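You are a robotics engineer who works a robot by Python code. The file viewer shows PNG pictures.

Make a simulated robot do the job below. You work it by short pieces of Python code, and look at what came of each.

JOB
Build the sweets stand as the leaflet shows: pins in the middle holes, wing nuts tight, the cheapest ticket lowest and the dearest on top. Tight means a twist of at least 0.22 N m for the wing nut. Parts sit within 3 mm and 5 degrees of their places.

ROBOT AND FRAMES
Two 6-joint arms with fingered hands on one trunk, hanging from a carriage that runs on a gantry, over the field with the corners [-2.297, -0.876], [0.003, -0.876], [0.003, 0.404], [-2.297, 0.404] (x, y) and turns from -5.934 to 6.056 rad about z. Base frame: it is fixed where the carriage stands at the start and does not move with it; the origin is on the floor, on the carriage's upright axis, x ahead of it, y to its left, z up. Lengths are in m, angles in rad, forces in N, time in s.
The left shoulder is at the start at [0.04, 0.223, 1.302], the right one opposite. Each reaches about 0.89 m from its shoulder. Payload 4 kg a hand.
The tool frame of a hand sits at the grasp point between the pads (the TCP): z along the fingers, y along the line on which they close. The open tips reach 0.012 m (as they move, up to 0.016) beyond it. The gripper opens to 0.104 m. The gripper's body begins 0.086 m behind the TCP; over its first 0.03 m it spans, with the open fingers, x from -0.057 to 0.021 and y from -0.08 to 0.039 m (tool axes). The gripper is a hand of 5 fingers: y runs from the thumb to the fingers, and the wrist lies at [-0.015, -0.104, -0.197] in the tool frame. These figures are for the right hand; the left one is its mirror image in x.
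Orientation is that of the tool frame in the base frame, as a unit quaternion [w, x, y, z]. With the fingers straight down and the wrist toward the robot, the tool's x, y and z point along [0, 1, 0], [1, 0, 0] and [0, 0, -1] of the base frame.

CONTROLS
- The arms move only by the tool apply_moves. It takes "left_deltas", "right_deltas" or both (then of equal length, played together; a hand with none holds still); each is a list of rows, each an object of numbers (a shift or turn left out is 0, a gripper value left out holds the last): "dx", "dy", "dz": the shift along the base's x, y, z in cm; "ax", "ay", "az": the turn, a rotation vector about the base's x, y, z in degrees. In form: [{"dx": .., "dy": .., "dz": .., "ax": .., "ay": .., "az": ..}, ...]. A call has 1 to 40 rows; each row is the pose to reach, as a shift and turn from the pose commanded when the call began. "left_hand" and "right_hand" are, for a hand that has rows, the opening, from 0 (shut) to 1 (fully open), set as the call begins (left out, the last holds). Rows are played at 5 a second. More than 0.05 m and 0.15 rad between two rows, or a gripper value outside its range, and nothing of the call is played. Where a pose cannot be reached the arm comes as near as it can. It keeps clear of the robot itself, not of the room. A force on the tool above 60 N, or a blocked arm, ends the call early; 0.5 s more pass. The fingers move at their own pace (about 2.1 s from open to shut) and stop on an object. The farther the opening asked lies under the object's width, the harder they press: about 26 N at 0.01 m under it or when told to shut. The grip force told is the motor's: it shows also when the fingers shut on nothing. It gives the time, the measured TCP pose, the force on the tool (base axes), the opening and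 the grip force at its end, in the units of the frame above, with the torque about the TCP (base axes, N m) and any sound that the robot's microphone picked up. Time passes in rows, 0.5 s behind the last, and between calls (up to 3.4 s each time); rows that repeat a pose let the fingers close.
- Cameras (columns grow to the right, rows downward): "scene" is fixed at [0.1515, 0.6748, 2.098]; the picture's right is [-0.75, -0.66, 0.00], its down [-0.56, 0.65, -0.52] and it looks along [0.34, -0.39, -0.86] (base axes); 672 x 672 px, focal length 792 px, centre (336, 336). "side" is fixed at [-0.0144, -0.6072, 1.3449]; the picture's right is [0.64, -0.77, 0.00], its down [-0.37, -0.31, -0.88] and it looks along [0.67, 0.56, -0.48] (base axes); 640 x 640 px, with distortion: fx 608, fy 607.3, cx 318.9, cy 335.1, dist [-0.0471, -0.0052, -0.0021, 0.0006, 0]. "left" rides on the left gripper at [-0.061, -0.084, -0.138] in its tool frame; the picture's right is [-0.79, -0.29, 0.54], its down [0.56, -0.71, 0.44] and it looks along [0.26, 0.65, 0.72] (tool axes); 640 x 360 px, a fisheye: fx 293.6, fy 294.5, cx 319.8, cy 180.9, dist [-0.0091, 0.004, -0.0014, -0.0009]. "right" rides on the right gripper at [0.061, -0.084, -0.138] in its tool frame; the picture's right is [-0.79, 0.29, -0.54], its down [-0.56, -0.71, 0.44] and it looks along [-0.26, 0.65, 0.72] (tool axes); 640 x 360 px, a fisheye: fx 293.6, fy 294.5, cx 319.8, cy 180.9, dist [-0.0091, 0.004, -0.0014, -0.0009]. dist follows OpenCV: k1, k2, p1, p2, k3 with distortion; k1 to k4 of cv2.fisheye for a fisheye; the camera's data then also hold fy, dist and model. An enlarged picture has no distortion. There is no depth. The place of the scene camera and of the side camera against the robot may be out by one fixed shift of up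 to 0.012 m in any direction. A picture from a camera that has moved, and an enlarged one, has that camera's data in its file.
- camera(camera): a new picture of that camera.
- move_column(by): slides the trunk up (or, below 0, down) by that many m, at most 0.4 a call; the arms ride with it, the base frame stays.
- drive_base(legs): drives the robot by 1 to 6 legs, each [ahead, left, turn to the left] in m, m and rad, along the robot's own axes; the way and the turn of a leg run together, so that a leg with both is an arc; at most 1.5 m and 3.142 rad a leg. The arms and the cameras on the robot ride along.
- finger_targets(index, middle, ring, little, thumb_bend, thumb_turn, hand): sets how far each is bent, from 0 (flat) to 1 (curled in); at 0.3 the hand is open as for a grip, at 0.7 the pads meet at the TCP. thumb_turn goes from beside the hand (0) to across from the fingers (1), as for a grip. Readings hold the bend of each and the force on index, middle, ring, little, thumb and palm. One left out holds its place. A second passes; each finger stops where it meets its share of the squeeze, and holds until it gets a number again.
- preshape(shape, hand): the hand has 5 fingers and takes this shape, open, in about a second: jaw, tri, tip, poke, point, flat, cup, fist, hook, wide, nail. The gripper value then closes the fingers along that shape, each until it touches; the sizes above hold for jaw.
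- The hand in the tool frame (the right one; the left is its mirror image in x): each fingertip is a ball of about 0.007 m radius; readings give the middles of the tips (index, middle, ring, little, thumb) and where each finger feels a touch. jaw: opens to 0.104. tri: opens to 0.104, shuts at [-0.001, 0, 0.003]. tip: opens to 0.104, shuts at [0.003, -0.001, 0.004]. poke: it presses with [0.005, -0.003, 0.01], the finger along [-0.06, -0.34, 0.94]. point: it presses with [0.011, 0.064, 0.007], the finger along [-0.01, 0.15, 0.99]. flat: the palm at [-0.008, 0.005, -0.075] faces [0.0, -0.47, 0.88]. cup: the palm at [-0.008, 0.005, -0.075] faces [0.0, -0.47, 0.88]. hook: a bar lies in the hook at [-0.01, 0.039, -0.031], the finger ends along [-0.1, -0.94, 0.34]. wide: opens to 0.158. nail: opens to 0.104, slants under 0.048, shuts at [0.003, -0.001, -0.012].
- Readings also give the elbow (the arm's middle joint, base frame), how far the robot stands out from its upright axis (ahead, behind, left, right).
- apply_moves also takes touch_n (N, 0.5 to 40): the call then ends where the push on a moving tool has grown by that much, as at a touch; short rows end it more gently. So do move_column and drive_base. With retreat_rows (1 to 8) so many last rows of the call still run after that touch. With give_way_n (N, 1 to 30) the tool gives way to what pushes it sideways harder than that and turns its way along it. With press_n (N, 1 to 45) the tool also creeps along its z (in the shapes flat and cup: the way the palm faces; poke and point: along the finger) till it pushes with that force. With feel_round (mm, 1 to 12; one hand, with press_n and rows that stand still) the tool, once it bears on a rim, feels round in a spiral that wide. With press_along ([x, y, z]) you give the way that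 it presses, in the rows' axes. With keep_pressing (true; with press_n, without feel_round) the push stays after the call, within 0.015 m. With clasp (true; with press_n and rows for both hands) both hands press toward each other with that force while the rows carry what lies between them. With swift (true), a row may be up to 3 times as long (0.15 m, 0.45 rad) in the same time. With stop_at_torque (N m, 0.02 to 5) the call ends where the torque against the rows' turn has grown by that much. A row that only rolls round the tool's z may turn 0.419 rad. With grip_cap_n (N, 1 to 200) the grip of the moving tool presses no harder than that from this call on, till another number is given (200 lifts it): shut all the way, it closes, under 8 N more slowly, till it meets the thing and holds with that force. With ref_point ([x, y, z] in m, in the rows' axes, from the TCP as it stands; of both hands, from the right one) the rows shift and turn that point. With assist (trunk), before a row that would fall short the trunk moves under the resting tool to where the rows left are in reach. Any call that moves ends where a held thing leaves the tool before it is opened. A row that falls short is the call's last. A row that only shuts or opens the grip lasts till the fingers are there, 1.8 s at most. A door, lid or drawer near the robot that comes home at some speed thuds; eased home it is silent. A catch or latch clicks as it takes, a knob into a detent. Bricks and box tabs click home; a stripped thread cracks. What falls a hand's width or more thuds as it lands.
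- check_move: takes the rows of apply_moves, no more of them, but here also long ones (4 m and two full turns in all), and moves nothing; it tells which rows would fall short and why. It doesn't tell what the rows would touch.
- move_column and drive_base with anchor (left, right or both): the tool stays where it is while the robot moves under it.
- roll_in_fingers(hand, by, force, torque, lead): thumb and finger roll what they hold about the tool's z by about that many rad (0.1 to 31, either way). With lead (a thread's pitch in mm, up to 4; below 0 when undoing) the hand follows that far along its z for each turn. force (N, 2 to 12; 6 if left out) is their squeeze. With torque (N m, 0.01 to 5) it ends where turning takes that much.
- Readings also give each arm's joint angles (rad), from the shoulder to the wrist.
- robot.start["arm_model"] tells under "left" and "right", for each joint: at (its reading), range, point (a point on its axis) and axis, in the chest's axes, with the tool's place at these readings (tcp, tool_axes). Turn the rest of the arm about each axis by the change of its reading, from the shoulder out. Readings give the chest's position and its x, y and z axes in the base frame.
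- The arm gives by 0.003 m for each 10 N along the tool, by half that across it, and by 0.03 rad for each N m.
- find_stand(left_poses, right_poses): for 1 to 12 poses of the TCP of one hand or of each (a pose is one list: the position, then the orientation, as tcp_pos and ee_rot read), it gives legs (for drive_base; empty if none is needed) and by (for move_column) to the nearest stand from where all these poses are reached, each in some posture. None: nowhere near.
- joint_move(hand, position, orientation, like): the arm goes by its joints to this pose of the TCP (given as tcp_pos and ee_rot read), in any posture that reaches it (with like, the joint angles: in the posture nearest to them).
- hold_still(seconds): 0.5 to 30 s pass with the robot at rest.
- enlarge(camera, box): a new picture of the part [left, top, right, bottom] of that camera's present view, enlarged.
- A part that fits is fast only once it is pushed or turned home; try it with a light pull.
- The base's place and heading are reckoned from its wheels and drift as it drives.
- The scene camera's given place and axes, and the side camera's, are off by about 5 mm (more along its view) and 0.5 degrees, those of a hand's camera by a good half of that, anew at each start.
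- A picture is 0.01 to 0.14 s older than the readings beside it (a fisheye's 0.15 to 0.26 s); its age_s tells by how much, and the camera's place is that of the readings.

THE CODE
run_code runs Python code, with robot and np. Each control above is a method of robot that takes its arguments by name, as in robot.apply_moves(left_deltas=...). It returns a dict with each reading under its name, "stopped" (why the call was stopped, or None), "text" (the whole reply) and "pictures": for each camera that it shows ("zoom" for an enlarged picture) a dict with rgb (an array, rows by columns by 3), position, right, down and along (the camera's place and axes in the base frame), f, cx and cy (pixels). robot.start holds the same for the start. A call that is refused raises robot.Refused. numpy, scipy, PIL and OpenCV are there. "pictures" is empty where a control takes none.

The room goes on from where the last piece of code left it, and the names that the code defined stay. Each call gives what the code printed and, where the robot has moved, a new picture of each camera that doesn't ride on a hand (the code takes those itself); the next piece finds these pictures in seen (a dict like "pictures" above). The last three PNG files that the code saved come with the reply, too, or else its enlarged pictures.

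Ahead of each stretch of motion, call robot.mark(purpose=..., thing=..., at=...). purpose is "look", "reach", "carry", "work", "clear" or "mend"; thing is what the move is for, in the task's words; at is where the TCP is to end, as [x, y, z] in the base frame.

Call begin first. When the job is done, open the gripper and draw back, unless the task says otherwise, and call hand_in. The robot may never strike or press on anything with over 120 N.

Request:
begin()

```text
The code runs in /workdir/runs/start0.
t: 0.0
left_tcp_pos: [0.5935, 0.4256, 1.0437]
left_ee_rot: [0.0, 0.707, 0.707, 0.0]
left_force: [-0.5, 0.1, -0.6]
left_wrist_torque: [0.0, 0.0, 0.01]
left_width: 0.1037
left_grip_force: 0.0
left_shape: jaw
left_bend: [0.3, 0.3, 0.3, 0.3, 0.3, 0.98]
left_finger forces: [0.0, 0.0, 0.0, 0.0, 0.0, 0.0]
left_fingertips: [[-0.0109, 0.0579, 0.0038], [0.0099, 0.0586, 0.0035], [0.0312, 0.0589, 0.0005], [0.0551, 0.0549, -0.0189], [0.0001, -0.0583, 0.0018]]
left_joint angles: [0.569, 0.483, 0.0, 1.709, 0.483, -1.616, 0.065]
left_elbow: [0.2286, 0.3813, 1.0639]
right_tcp_pos: [0.5142, -0.3512, 1.0425]
right_ee_rot: [0.001, 0.707, 0.707, 0.0]
right_force: [0.6, 0.0, 0.0]
right_wrist_torque: [0.0, 0.0, 0.02]
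right_width: 0.1035
right_grip_force: 0.1
right_shape: jaw
right_bend: [0.3, 0.3, 0.3, 0.3, 0.3, 0.98]
right_finger forces: [0.0, 0.1, 0.0, 0.0, 0.0, 0.0]
right_fingertips: [[0.011, 0.0583, 0.0028], [-0.0095, 0.0582, 0.0038], [-0.0304, 0.0591, -0.0002], [-0.055, 0.0552, -0.0173], [0.0005, -0.0589, 0.0022]]
right_joint angles: [0.368, 0.398, 0.0, 2.114, 0.393, -1.796, 0.206]
right_elbow: [0.184, -0.3571, 1.0167]
trunk travel left (down, up): [-0.475, 0.325]
robot x, y, heading: [0.0, -0.0044, -0.001]
stands out: [0.668, 0.094, 0.487, 0.424]
chest position: [0.0, -0.0002, 1.3015]
chest axes: [[1.0, 0.0, 0.0], [0.0, 1.0, 0.0], [0.0, 0.0, 1.0]]
at 0 s; pictures: scene, side
```

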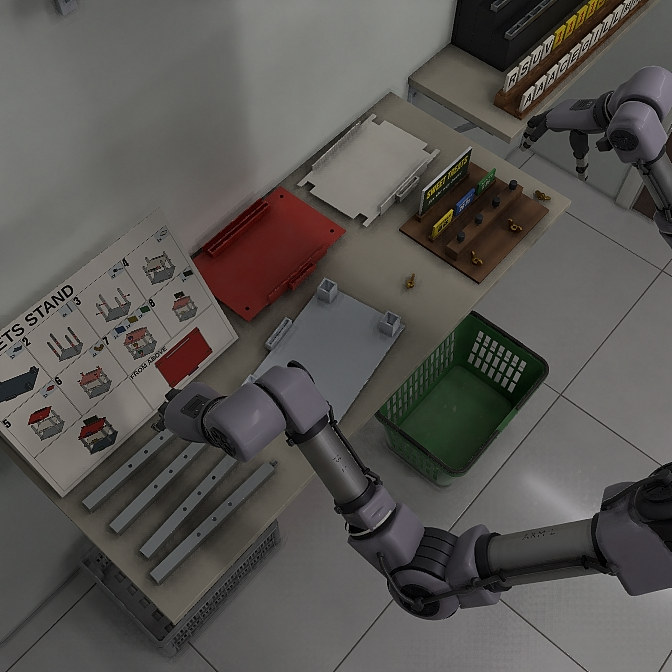

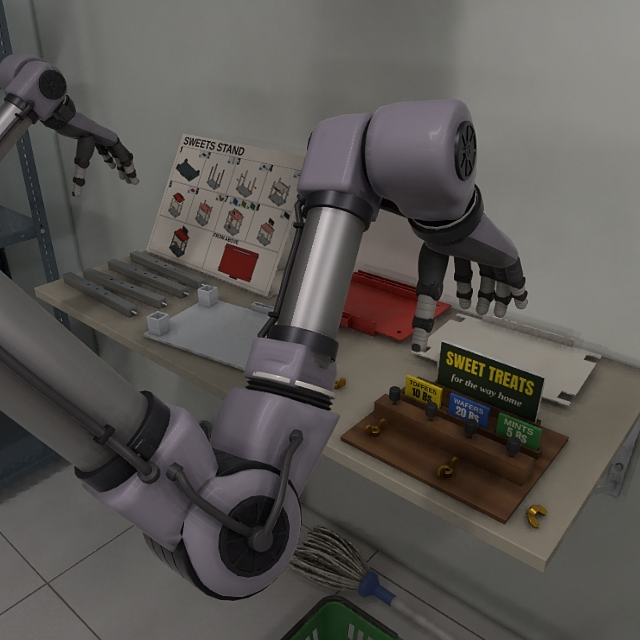

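```python
import numpy as np, cv2, json
from PIL import Image
print(robot.start.keys())
for k,v in robot.start['pictures'].items():
    print(k, {a:(b if a!='rgb' else b.shape) for a,b in v.items()})
print(json.dumps(robot.start['arm_model'], default=lambda x: np.asarray(x).tolist()))
def save(p,name):
    Image.fromarray(p['rgb']).save(name)
r=robot.enlarge(camera='scene', box=[0,200,250,500])
z1=r['pictures']['zoom']; print({a:(b if a!='rgb' else b.shape) for a,b in z1.items()})
save(z1,'z1.png')
r=robot.enlarge(camera='side', box=[140,125,310,295])
z2=r['pictures']['zoom']; save(z2,'z2.png')
```

```text
dict_keys(['stopped', 'text', 't', 'left_tcp_pos', 'left_ee_rot', 'left_force', 'left_wrist_torque', 'left_width', 'left_grip_force', 'left_shape', 'left_bend', 'left_finger forces', 'left_fingertips', 'left_joint angles', 'left_elbow', 'right_tcp_pos', 'right_ee_rot', 'right_force', 'right_wrist_torque', 'right_width', 'right_grip_force', 'right_shape', 'right_bend', 'right_finger forces', 'right_fingertips', 'right_joint angles', 'right_elbow', 'trunk travel left (down, up)', 'robot x, y, heading', 'stands out', 'chest position', 'chest axes', 'pictures', 'arm_model'])
scene {'position': array([0.1515, 0.6748, 2.098 ]), 'right': array([-0.7542, -0.6567,  0.    ]), 'down': array([-0.5619,  0.6454, -0.5174]), 'along': array([ 0.3397, -0.3902, -0.8558]), 'f': 792.1, 'cx': 336.0, 'cy': 336.0, 'age_s': 0.076, 'rgb': (672, 672, 3)}
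right {'position': array([ 0.4315, -0.2887,  1.1814]), 'right': array([ 0.2873, -0.7888,  0.5433]), 'down': array([-0.7057, -0.5578, -0.4367]), 'along': array([ 0.6476, -0.2579, -0.717 ]), 'f': 293.6, 'cx': 319.8, 'cy': 180.9, 'fy': 294.5, 'dist': array([-0.0091,  0.004 , -0.0014, -0.0009]), 'model': 'fisheye', 'age_s': 0.168, 'rgb': (360, 640, 3)}
left {'position': array([0.5083, 0.3631, 1.1823]), 'right': array([-0.2893, -0.789 , -0.542 ]), 'down': array([-0.7057,  0.5584, -0.4363]), 'along': array([ 0.6469,  0.2563, -0.7183]), 'f': 293.6, 'cx': 319.8, 'cy': 180.9, 'fy': 294.5, 'dist': array([-0.0091,  0.004 , -0.0014, -0.0009]), 'model': 'fisheye', 'age_s': 0.216, 'rgb': (360, 640, 3)}
side {'position': array([-0.0144, -0.6072,  1.3449]), 'right': array([ 0.6423, -0.7664,  0.    ]), 'down': array([-0.3695, -0.3097, -0.8761]), 'along': array([ 0.6715,  0.5628, -0.4821]), 'f': 608.0, 'cx': 318.9, 'cy': 335.1, 'fy': 607.3, 'dist': array([-0.0471, -0.0052, -0.0021,  0.0006,  0.    ]), 'model': 'radial', 'age_s': 0.129, 'rgb': (640, 640, 3)}
{"left": {"at": [0.5688, 0.48381, 0.0, 1.70938, 0.48276, -1.61635, 0.0644], "range": [[-1.15192, 2.96706], [-0.40143, 2.56563], [0.0, 0.0], [0.03491, 2.51327], [-2.86234, 2.86234], [-2.00713, 2.00713], [-3.00197, 3.00197]], "point": [[0.04, 0.1524, 0.0], [0.04, 0.223, 0.0], [0.0892, 0.271, -0.077], [0.2296, 0.3831, -0.2403], [0.3234, 0.3907, -0.1975], [0.488, 0.4396, -0.0614], [0.5211, 0.4396, -0.1053]], "axis": [[0.0, -1.0, 0.0], [0.8425, 0.0, 0.5387], [0.0, 0.0, 0.0], [0.2506, -0.8852, -0.3919], [-0.7686, 0.0642, -0.6365], [-0.0513, -0.9979, -0.0388], [-0.602, -0.0001, 0.7985]], "slides": [false, false, false, false, false, false, false], "tcp": [0.5925, 0.4246, -0.2586], "tool_axes": [[-0.0001, 1.0, 0.0], [1.0, 0.0001, 0.0002], [0.0002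, 0.0, -1.0]]}, "right": {"at": [0.36879, 0.39741, 0.0, 2.11342, 0.39183, -1.79682, 0.2063], "range": [[-1.15192, 2.96706], [-0.40143, 2.56563], [0.0, 0.0], [0.03491, 2.51327], [-2.86234, 2.86234], [-2.00713, 2.00713], [-3.00197, 3.00197]], "point": [[0.04, -0.1523, 0.0], [0.04, -0.223, 0.0], [0.0743, -0.2629, -0.0888], [0.1826, -0.3562, -0.285], [0.2678, -0.3465, -0.2273], [0.4097, -0.3657, -0.0614], [0.4428, -0.3657, -0.1054]], "axis": [[0.0, -1.0, 0.0], [-0.9328, 0.0, -0.3605], [0.0, 0.0, 0.0], [-0.1395, -0.9221, 0.361], [0.6271, 0.1999, 0.7529], [0.1637, -0.9787, 0.1235], [0.6017, -0.0001, -0.7987]], "slides": [false, false, false, false, false, false, false], "tcp": [0.5141, -0.3507, -0.2587], "tool_axes": [[-0.0002, 1.0, -0.0003], [1.0, 0.0002, -0.0002], [-0.0002, -0.0003, -1.0]]}}
{'position': array([0.1515, 0.6748, 2.098 ]), 'right': array([-0.7542, -0.6567,  0.    ]), 'down': array([-0.5619,  0.6454, -0.5174]), 'along': array([ 0.3397, -0.3902, -0.8558]), 'f': 1774.3, 'cx': 752.6, 'cy': 304.6, 'age_s': 0.076, 'rgb': (672, 672, 3)}
at 0 s; pictures: z1.png, z2.png
```

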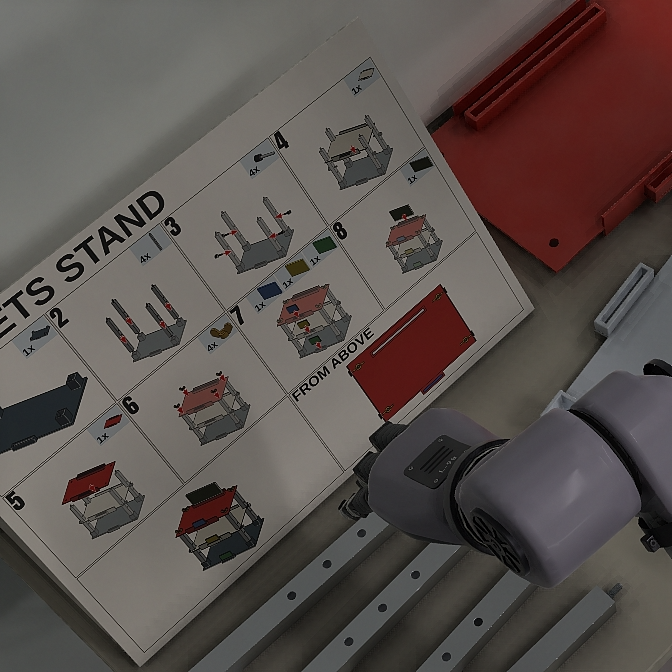

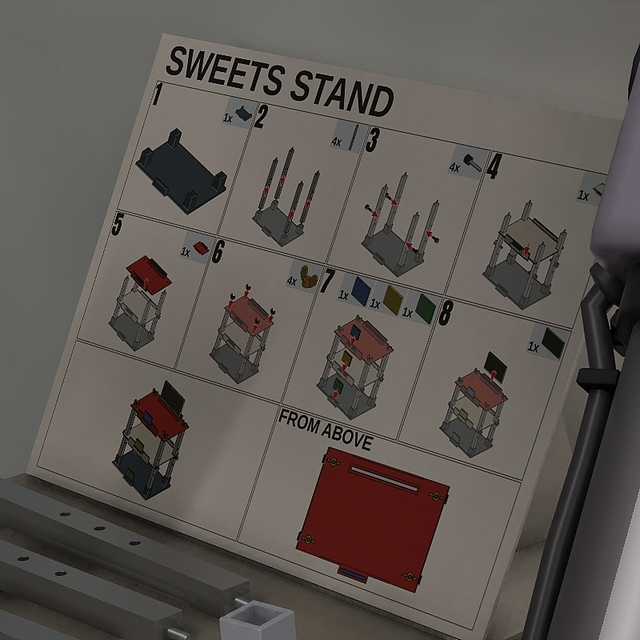

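```python
def zoom(cam,box,name=None):
    r=robot.enlarge(camera=cam, box=[int(b) for b in box]); z=r['pictures']['zoom']
    if name: save(z,name)
    return z
a=zoom('side',[165,145,235,215],'z1.png')
b=zoom('side',[225,150,295,220],'z2.png')
c=zoom('side',[160,190,230,260],'z3.png')
```

```text
at 0 s; pictures: z1.png, z2.png, z3.png
```

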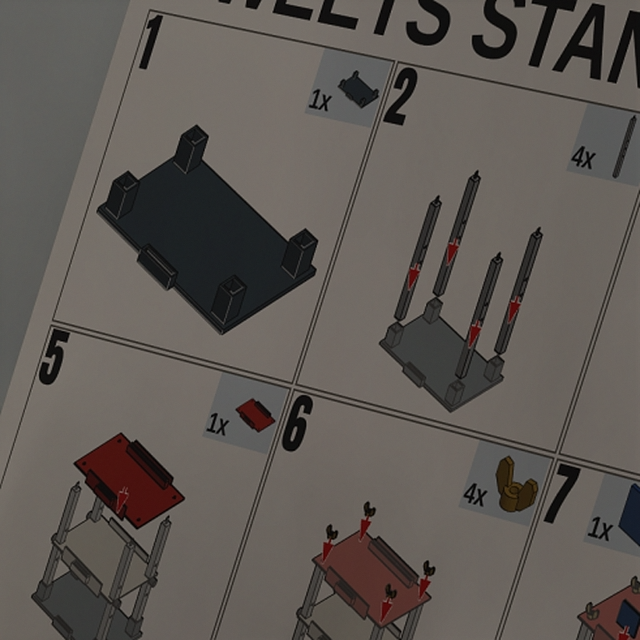

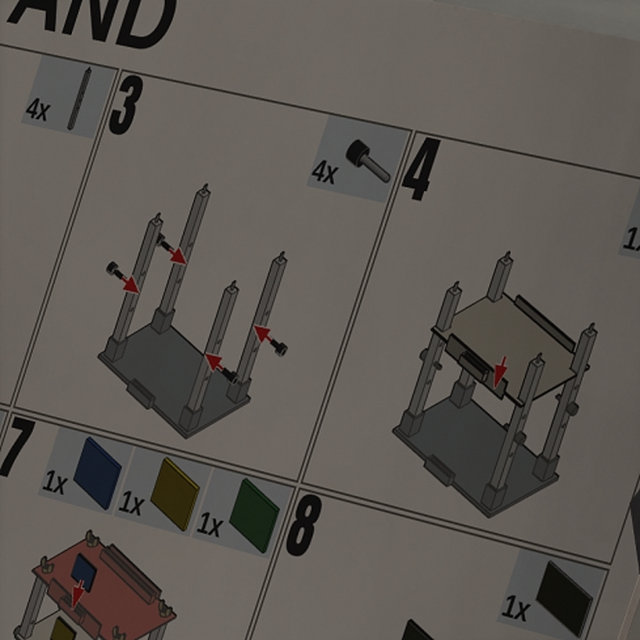

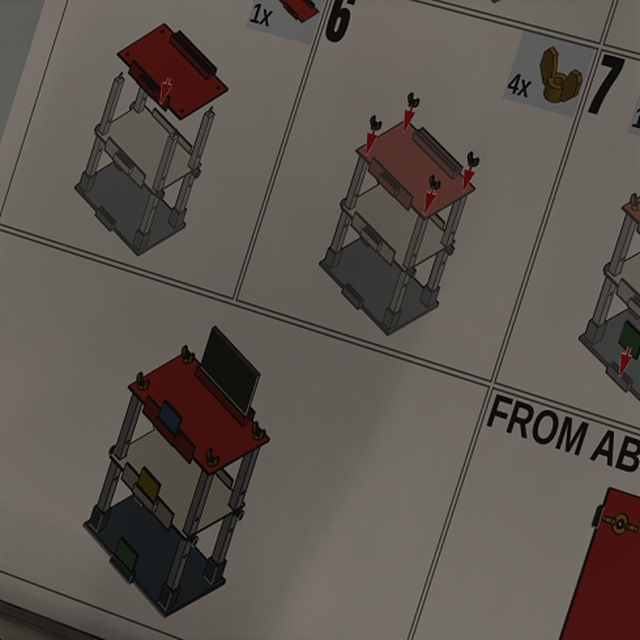

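```python
a=zoom('scene',[80,230,190,340],'z1.png')
b=zoom('scene',[110,280,220,390],'z2.png')
c=zoom('scene',[20,350,130,460],'z3.png')
```

```text
at 0 s; pictures: z1.png, z2.png, z3.png
```

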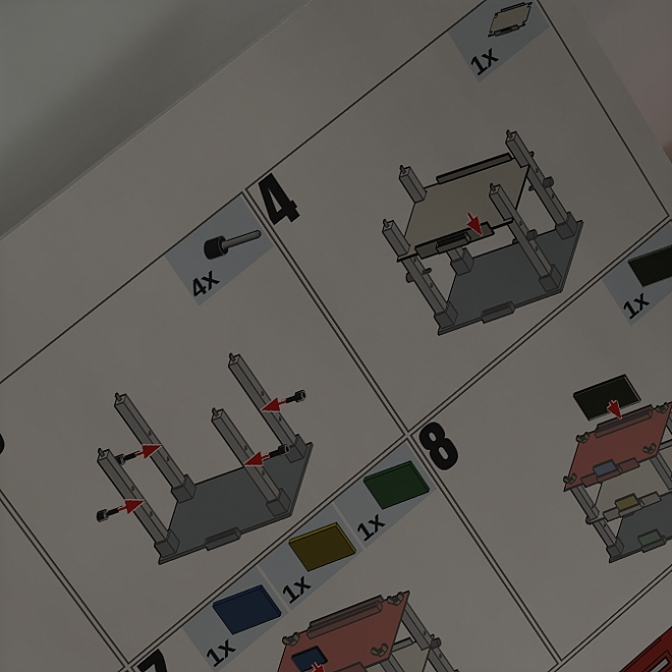

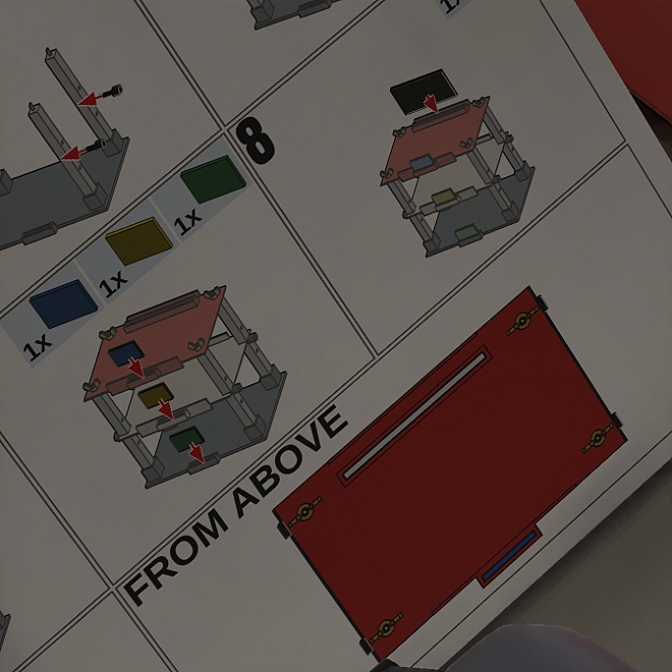

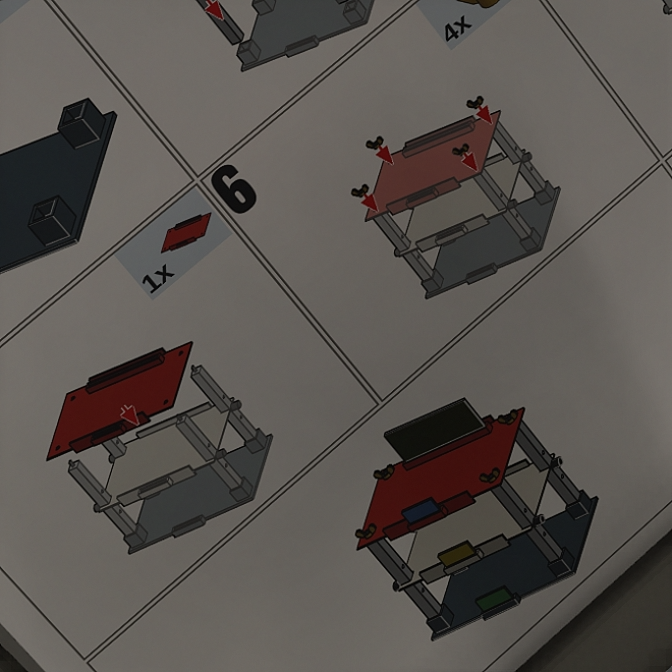

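```python
Z={}
Z['s_rack']=zoom('scene',[390,135,560,305],'z1.png')
Z['d_rack']=zoom('side',[330,320,580,570],'z2.png')
Z['s_base']=zoom('scene',[230,255,420,445],'z3.png')
```

```text
at 0 s; pictures: z1.png, z2.png, z3.png
```

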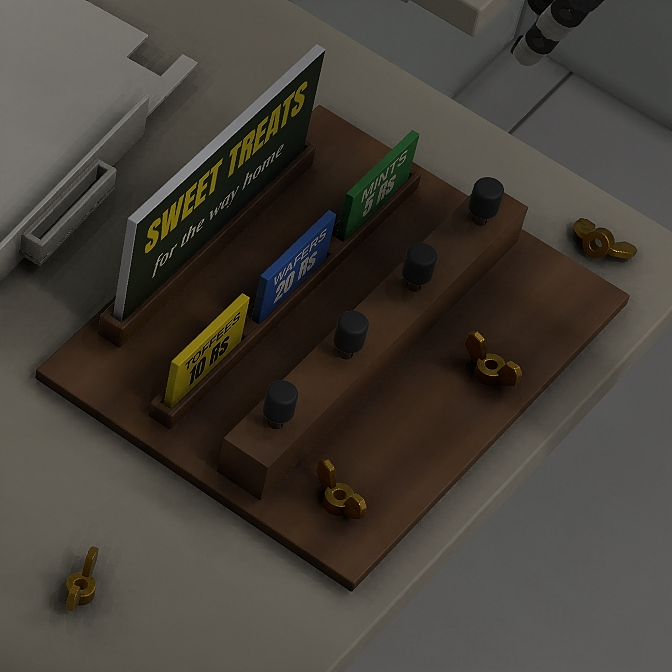

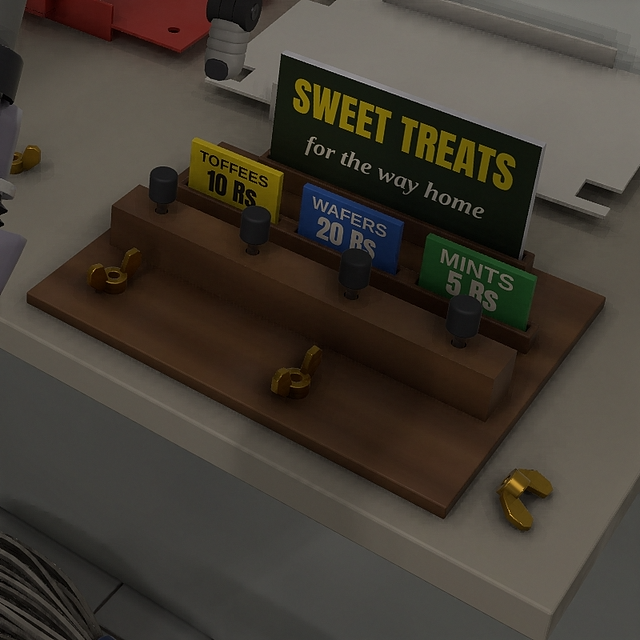

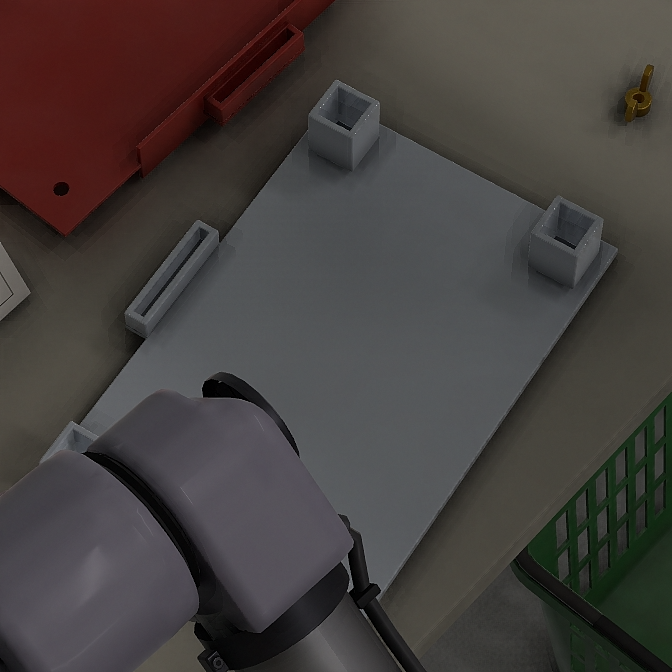

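```python
Z['s_white']=zoom('scene',[285,95,445,255],'z1.png')
Z['s_red']=zoom('scene',[180,170,350,340],'z2.png')
Z['s_posts']=zoom('scene',[70,400,290,620],'z3.png')
```

```text
at 0 s; pictures: z1.png, z2.png, z3.png
```

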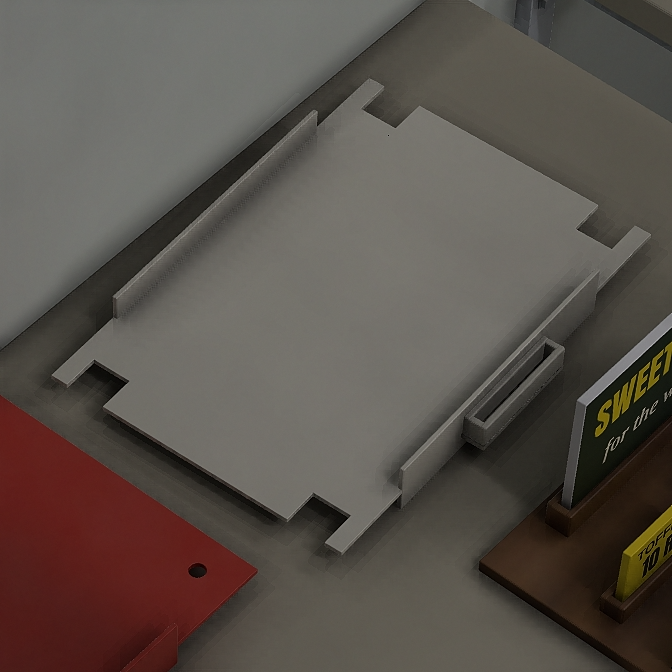

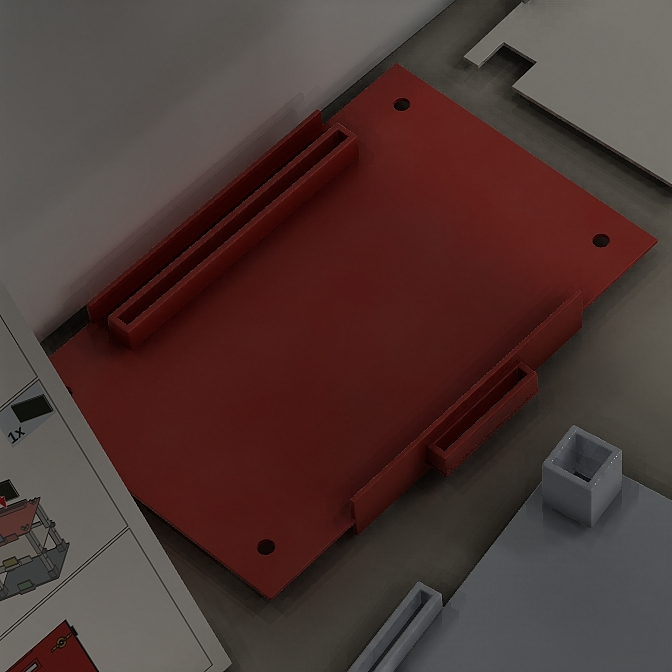

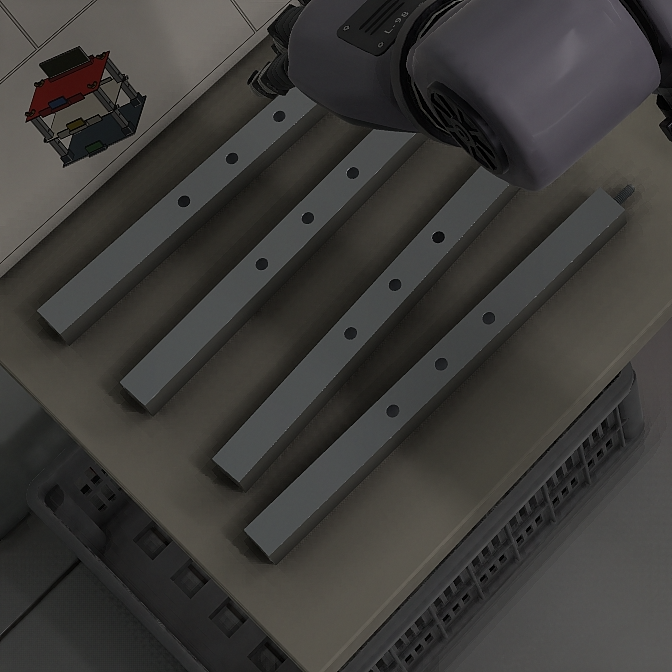

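```python
Z['d_posts']=zoom('side',[50,215,290,395],'z1.png')
L0=robot.camera(camera='left')['pictures']['left']; save(L0,'z2.png')
R0=robot.camera(camera='right')['pictures']['right']; save(R0,'z3.png')
```

```text
at 0 s; pictures: z1.png, z2.png, z3.png
```

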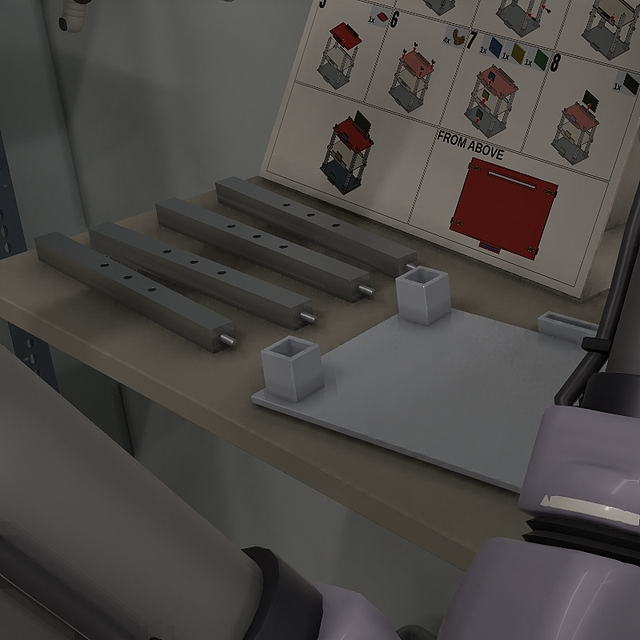

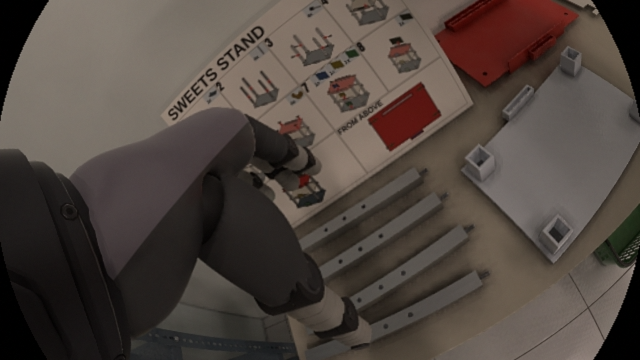

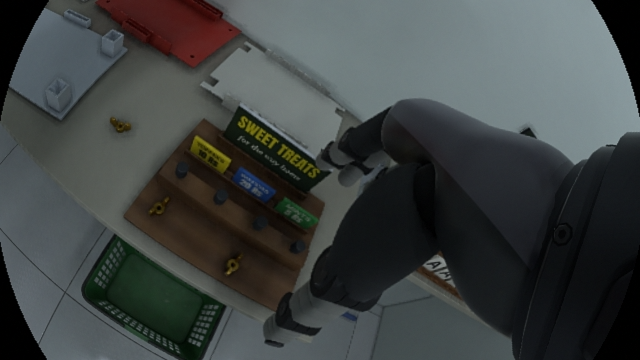

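```python
from scipy.spatial.transform import Rotation as Rot
from scipy.optimize import least_squares
np.set_printoptions(precision=4,suppress=True,linewidth=160)
def camR(p): 
    M=np.array([p['right'],p['down'],p['along']],float).T
    U,_,Vt=np.linalg.svd(M); return U@Vt
def undist(p,uv):
    uv=np.atleast_2d(np.array(uv,float)); fy=p.get('fy',p['f'])
    K=np.array([[p['f'],0,p['cx']],[0,fy,p['cy']],[0,0,1]])
    m=p.get('model')
    if m=='fisheye':
        xd=(uv[:,0]-p['cx'])/p['f']; yd=(uv[:,1]-p['cy'])/fy; td=np.hypot(xd,yd); t=td.copy(); k=p['dist']
        for _ in range(10): t=td/(1+k[0]*t**2+k[1]*t**4+k[2]*t**6+k[3]*t**8)
        s=np.sin(t)/np.maximum(td,1e-9)
        return np.c_[xd*s,yd*s,np.cos(t)]
    if m=='radial':
        n=cv2.undistortPoints(uv.reshape(-1,1,2),K,np.array(p['dist'],float)).reshape(-1,2)
    else: n=np.c_[(uv[:,0]-p['cx'])/p['f'],(uv[:,1]-p['cy'])/fy]
    d=np.c_[n,np.ones(len(n))]; return d/np.linalg.norm(d,axis=1)[:,None]
def ray(p,uv): return np.array(p['position'],float), (camR(p)@undist(p,uv).T).T[0]
def onz(p,uv,z):
    o,d=ray(p,uv); return o+d*(z-o[2])/d[2]
def tri(*obs):
    A=np.zeros((3,3));b=np.zeros(3); rs=[ray(p,uv) for p,uv in obs]
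    for o,d in rs:
        M=np.eye(3)-np.outer(d,d);A+=M;b+=M@o
    X=np.linalg.solve(A,b)
    return X,np.array([np.linalg.norm(np.cross(X-o,d)) for o,d in rs])
def proj(p,X):
    X=np.atleast_2d(np.array(X,float)); c=(X-np.array(p['position']))@camR(p); fy=p.get('fy',p['f']); m=p.get('model')
    if m=='fisheye':
        r=np.hypot(c[:,0],c[:,1]); t=np.arctan2(r,c[:,2]);k=p['dist']; td=t*(1+k[0]*t**2+k[1]*t**4+k[2]*t**6+k[3]*t**8)
        return np.c_[p['cx']+p['f']*td*c[:,0]/r,p['cy']+fy*td*c[:,1]/r]
    x=c[:,0]/c[:,2];y=c[:,1]/c[:,2]
    if m=='radial':
        k1,k2,p1,p2,k3=p['dist'];r2=x*x+y*y;s=1+k1*r2+k2*r2**2+k3*r2**3
        x,y=x*s+2*p1*x*y+p2*(r2+2*x*x),y*s+p1*(r2+2*y*y)+2*p2*x*y
    return np.c_[p['cx']+p['f']*x,p['cy']+fy*y]
print(tri((Z['s_rack'],(352,586)),(Z['d_rack'],(27,298))))
print(tri((Z['s_rack'],(629,296)),(Z['d_rack'],(444,512))))
print(tri((Z['s_rack'],(320,105)),(Z['d_rack'],(605,298))))
print(tri((Z['s_rack'],(325,51)),(Z['d_rack'],(541,148))))
print(tri((Z['s_rack'],(136,225)),(Z['d_rack'],(281,55))))
Z['l_base']=zoom('left',[450,30,640,280],'z1.png')
Z['l_posts']=zoom('left',[290,150,500,360],'z2.png')
Z['r_rack']=zoom('right',[100,90,340,330],'z3.png')
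for k in ['l_base','l_posts','r_rack']: print({a:(b if a!='rgb' else b.shape) for a,b in Z[k].items()})
```

```text
(array([ 0.5294, -0.1935,  0.8034]), array([0.002, 0.002]))
(array([ 0.5283, -0.4433,  0.8049]), array([0.0018, 0.0018]))
(array([ 0.7327, -0.4441,  0.8074]), array([0.0018, 0.0018]))
(array([ 0.7127, -0.3986,  0.8978]), array([0.0014, 0.0014]))
(array([ 0.7138, -0.2393,  0.8973]), array([0.0018, 0.0018]))
{'position': array([0.5083, 0.3631, 1.1823]), 'right': array([-0.2893, -0.789 , -0.542 ]), 'down': array([-0.7057,  0.5584, -0.4363]), 'along': array([ 0.6469,  0.2563, -0.7183]), 'f': 149.2, 'cx': 319.8, 'cy': 319.8, 'age_s': 0.216, 'rgb': (640, 640, 3)}
{'position': array([0.5083, 0.3631, 1.1823]), 'right': array([-0.2893, -0.789 , -0.542 ]), 'down': array([-0.7057,  0.5584, -0.4363]), 'along': array([ 0.6469,  0.2563, -0.7183]), 'f': 668.7, 'cx': 78.1, 'cy': 82.2, 'age_s': 0.216, 'rgb': (640, 640, 3)}
{'position': array([ 0.4315, -0.2887,  1.1814]), 'right': array([ 0.2873, -0.7888,  0.5433]), 'down': array([-0.7057, -0.5578, -0.4367]), 'along': array([ 0.6476, -0.2579, -0.717 ]), 'f': 561.7, 'cx': 597.4, 'cy': 231.1, 'age_s': 0.168, 'rgb': (640, 640, 3)}
at 0 s; pictures: z1.png, z2.png, z3.png
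```

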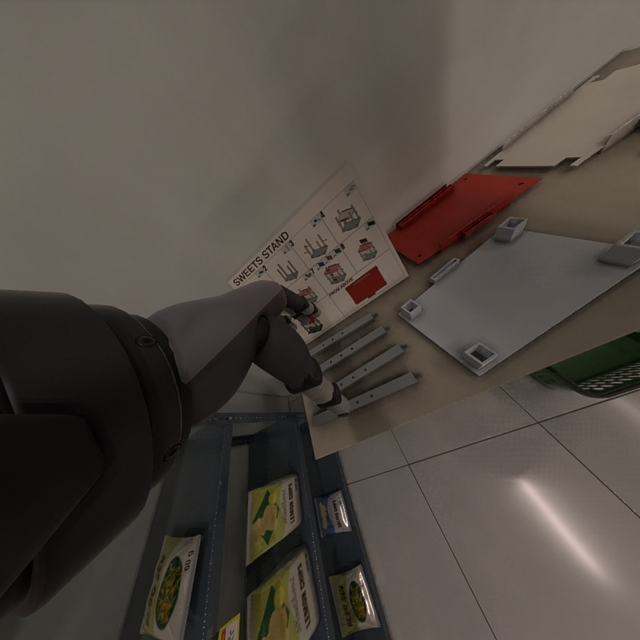

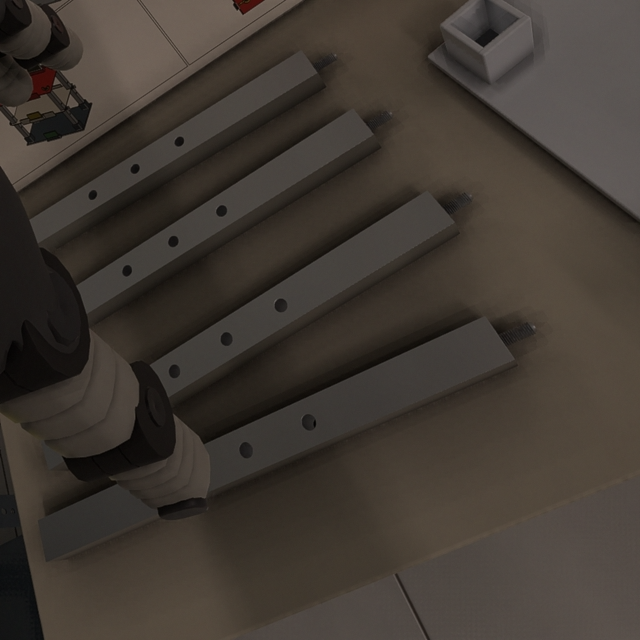

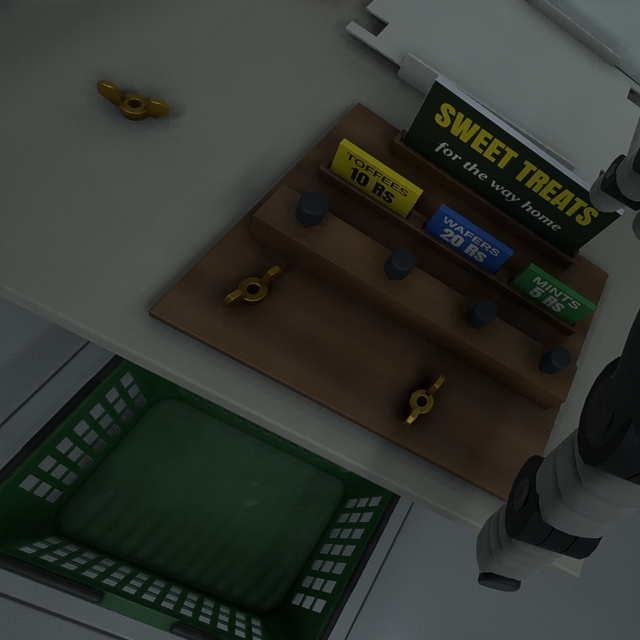

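```python
def campic(cam):
    return robot.camera(camera=cam)['pictures'][cam]
RAW={c:campic(c) for c in ['scene','side','left','right']}
def zoom_at(cam,X,half,name=None,raw=None):
    p=raw if raw is not None else campic(cam)
    X=np.array(X,float); uv=proj(p,X)[0]; d=np.linalg.norm(X-p['position']); h=half/d*p['f']
    H,W=p['rgb'].shape[:2]
    box=[max(0,uv[0]-h),max(0,uv[1]-h),min(W,uv[0]+h),min(H,uv[1]+h)]
    return zoom(cam,np.round(box),name)
def bright(rgb,g=None):
    a=rgb.astype(float)
    if g is None:
        hi=np.percentile(a.max(2),99.5); lo=np.percentile(a.min(2),0.5)
        return (np.clip((a-lo)/(hi-lo),0,1)**0.8*255).astype(np.uint8)
    return np.clip(a*g,0,255).astype(np.uint8)
def grid(img,step=50,ox=0,oy=0,s=1):
    img=np.ascontiguousarray(img.copy());H,W=img.shape[:2]
    for x in range(0,W,step):
        cv2.line(img,(x,0),(x,6),(0,255,255),1); cv2.putText(img,str(int(ox+x/s)),(x+2,16),0,0.35,(0,255,255),1)
    for y in range(step,H,step):
        cv2.line(img,(0,y),(6,y),(0,255,255),1); cv2.putText(img,str(int(oy+y/s)),(8,y+4),0,0.35,(0,255,255),1)
    return img
def show(p,name): Image.fromarray(bright(p['rgb'])).save(name)
def ortho(p,z,x0,x1,y0,y1,res):
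    xs=np.arange(x1,x0,-res); ys=np.arange(y1,y0,-res)
    Yg,Xg=np.meshgrid(ys,xs); uv=proj(p,np.c_[Xg.ravel(),Yg.ravel(),np.full(Xg.size,z)])
    return cv2.remap(p['rgb'],uv[:,0].reshape(Xg.shape).astype(np.float32),uv[:,1].reshape(Xg.shape).astype(np.float32),cv2.INTER_LINEAR)
o=np.ascontiguousarray(bright(ortho(RAW['scene'],0.8,0.4,1.05,-0.6,0.75,0.001)))
for x in np.arange(0.4,1.06,0.1):
    r=int(round((1.05-x)*1000)); cv2.line(o,(0,r),(1350,r),(0,255,255),1); cv2.putText(o,'%.1f'%x,(2,r-2),0,0.4,(0,255,255),1)
for y in np.arange(-0.6,0.76,0.1):
    c=int(round((0.75-y)*1000)); cv2.line(o,(c,0),(c,650),(0,255,255),1); cv2.putText(o,'%.1f'%y,(c+2,12),0,0.4,(0,255,255),1)
Image.fromarray(o).save('z1.png')
Z['l_b1']=zoom('left',[455,120,585,270]); show(Z['l_b1'],'z2.png')
Z['r_b1']=zoom('right',[30,0,160,130]); show(Z['r_b1'],'z3.png')
for k in ['l_b1','r_b1']: print({a:(b if a!='rgb' else b.shape) for a,b in Z[k].items()})
```

```text
{'position': array([0.5083, 0.3631, 1.1823]), 'right': array([-0.2893, -0.789 , -0.542 ]), 'down': array([-0.7057,  0.5584, -0.4363]), 'along': array([ 0.6469,  0.2563, -0.7183]), 'f': 749.2, 'cx': -372.7, 'cy': 262.9, 'age_s': 0.216, 'rgb': (640, 640, 3)}
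{'position': array([ 0.4315, -0.2887,  1.1814]), 'right': array([ 0.2873, -0.7888,  0.5433]), 'down': array([-0.7057, -0.5578, -0.4367]), 'along': array([ 0.6476, -0.2579, -0.717 ]), 'f': 328.3, 'cx': 704.0, 'cy': 704.0, 'age_s': 0.168, 'rgb': (640, 640, 3)}
at 0 s; pictures: z1.png, z2.png, z3.png
```

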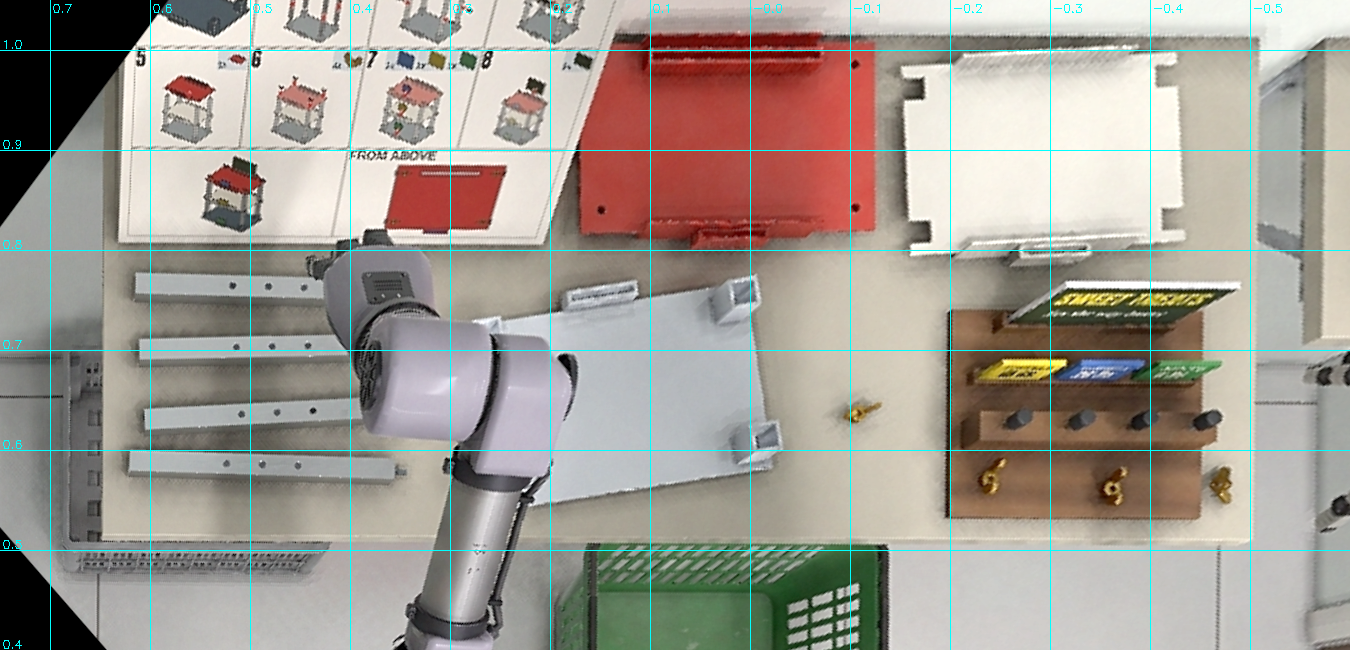

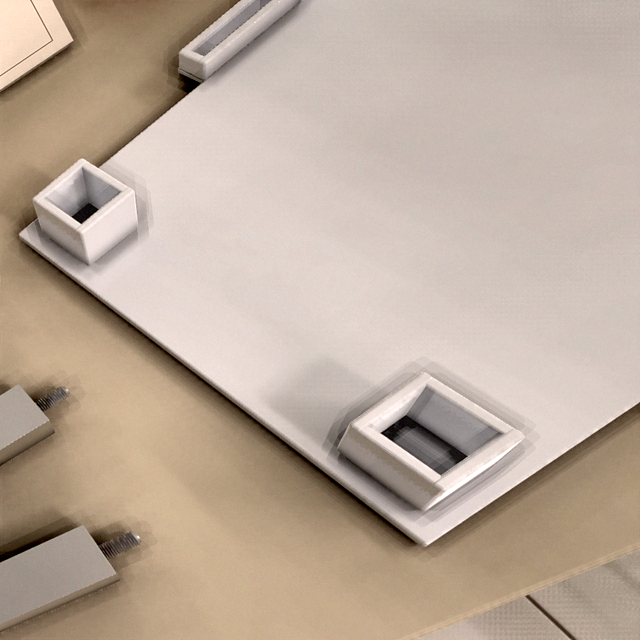

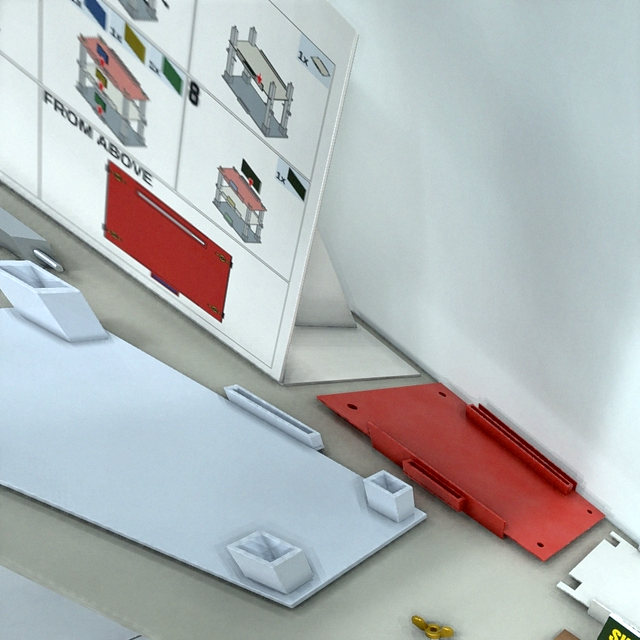

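```python
Z['d_red']=zoom('side',[335,255,455,375]); show(Z['d_red'],'z1.png')
Z['d_white']=zoom('side',[500,310,610,420]); show(Z['d_white'],'z2.png')
Z['r_trays']=zoom('right',[150,10,270,130]); show(Z['r_trays'],'z3.png')
```

```text
at 0 s; pictures: z1.png, z2.png, z3.png
```

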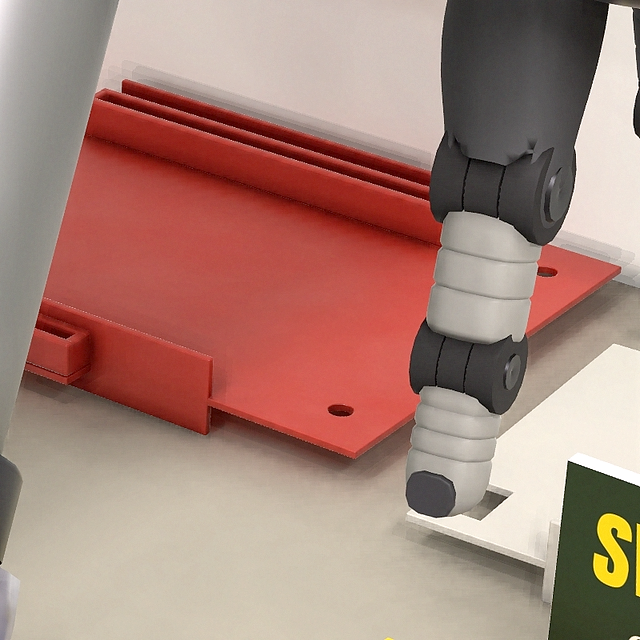

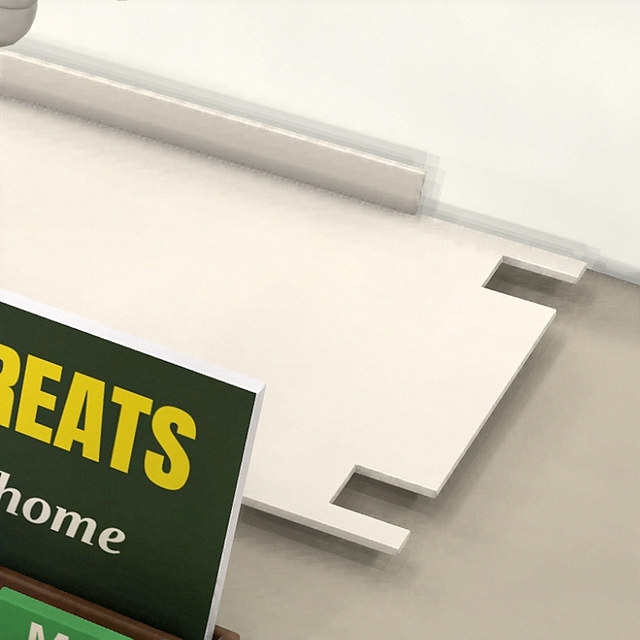

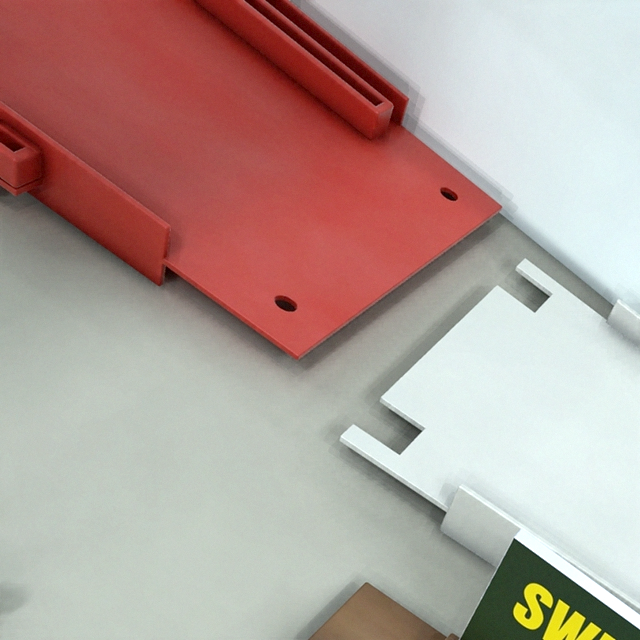

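```python
Z['d_nut4']=zoom('side',[512,492,562,542]); show(Z['d_nut4'],'z1.png')
Z['s_nut4']=zoom('scene',[522,176,562,216]); show(Z['s_nut4'],'z2.png')
Z['d_nut3']=zoom('side',[420,415,490,485]); show(Z['d_nut3'],'z3.png')
```

```text
at 0 s; pictures: z1.png, z2.png, z3.png
```

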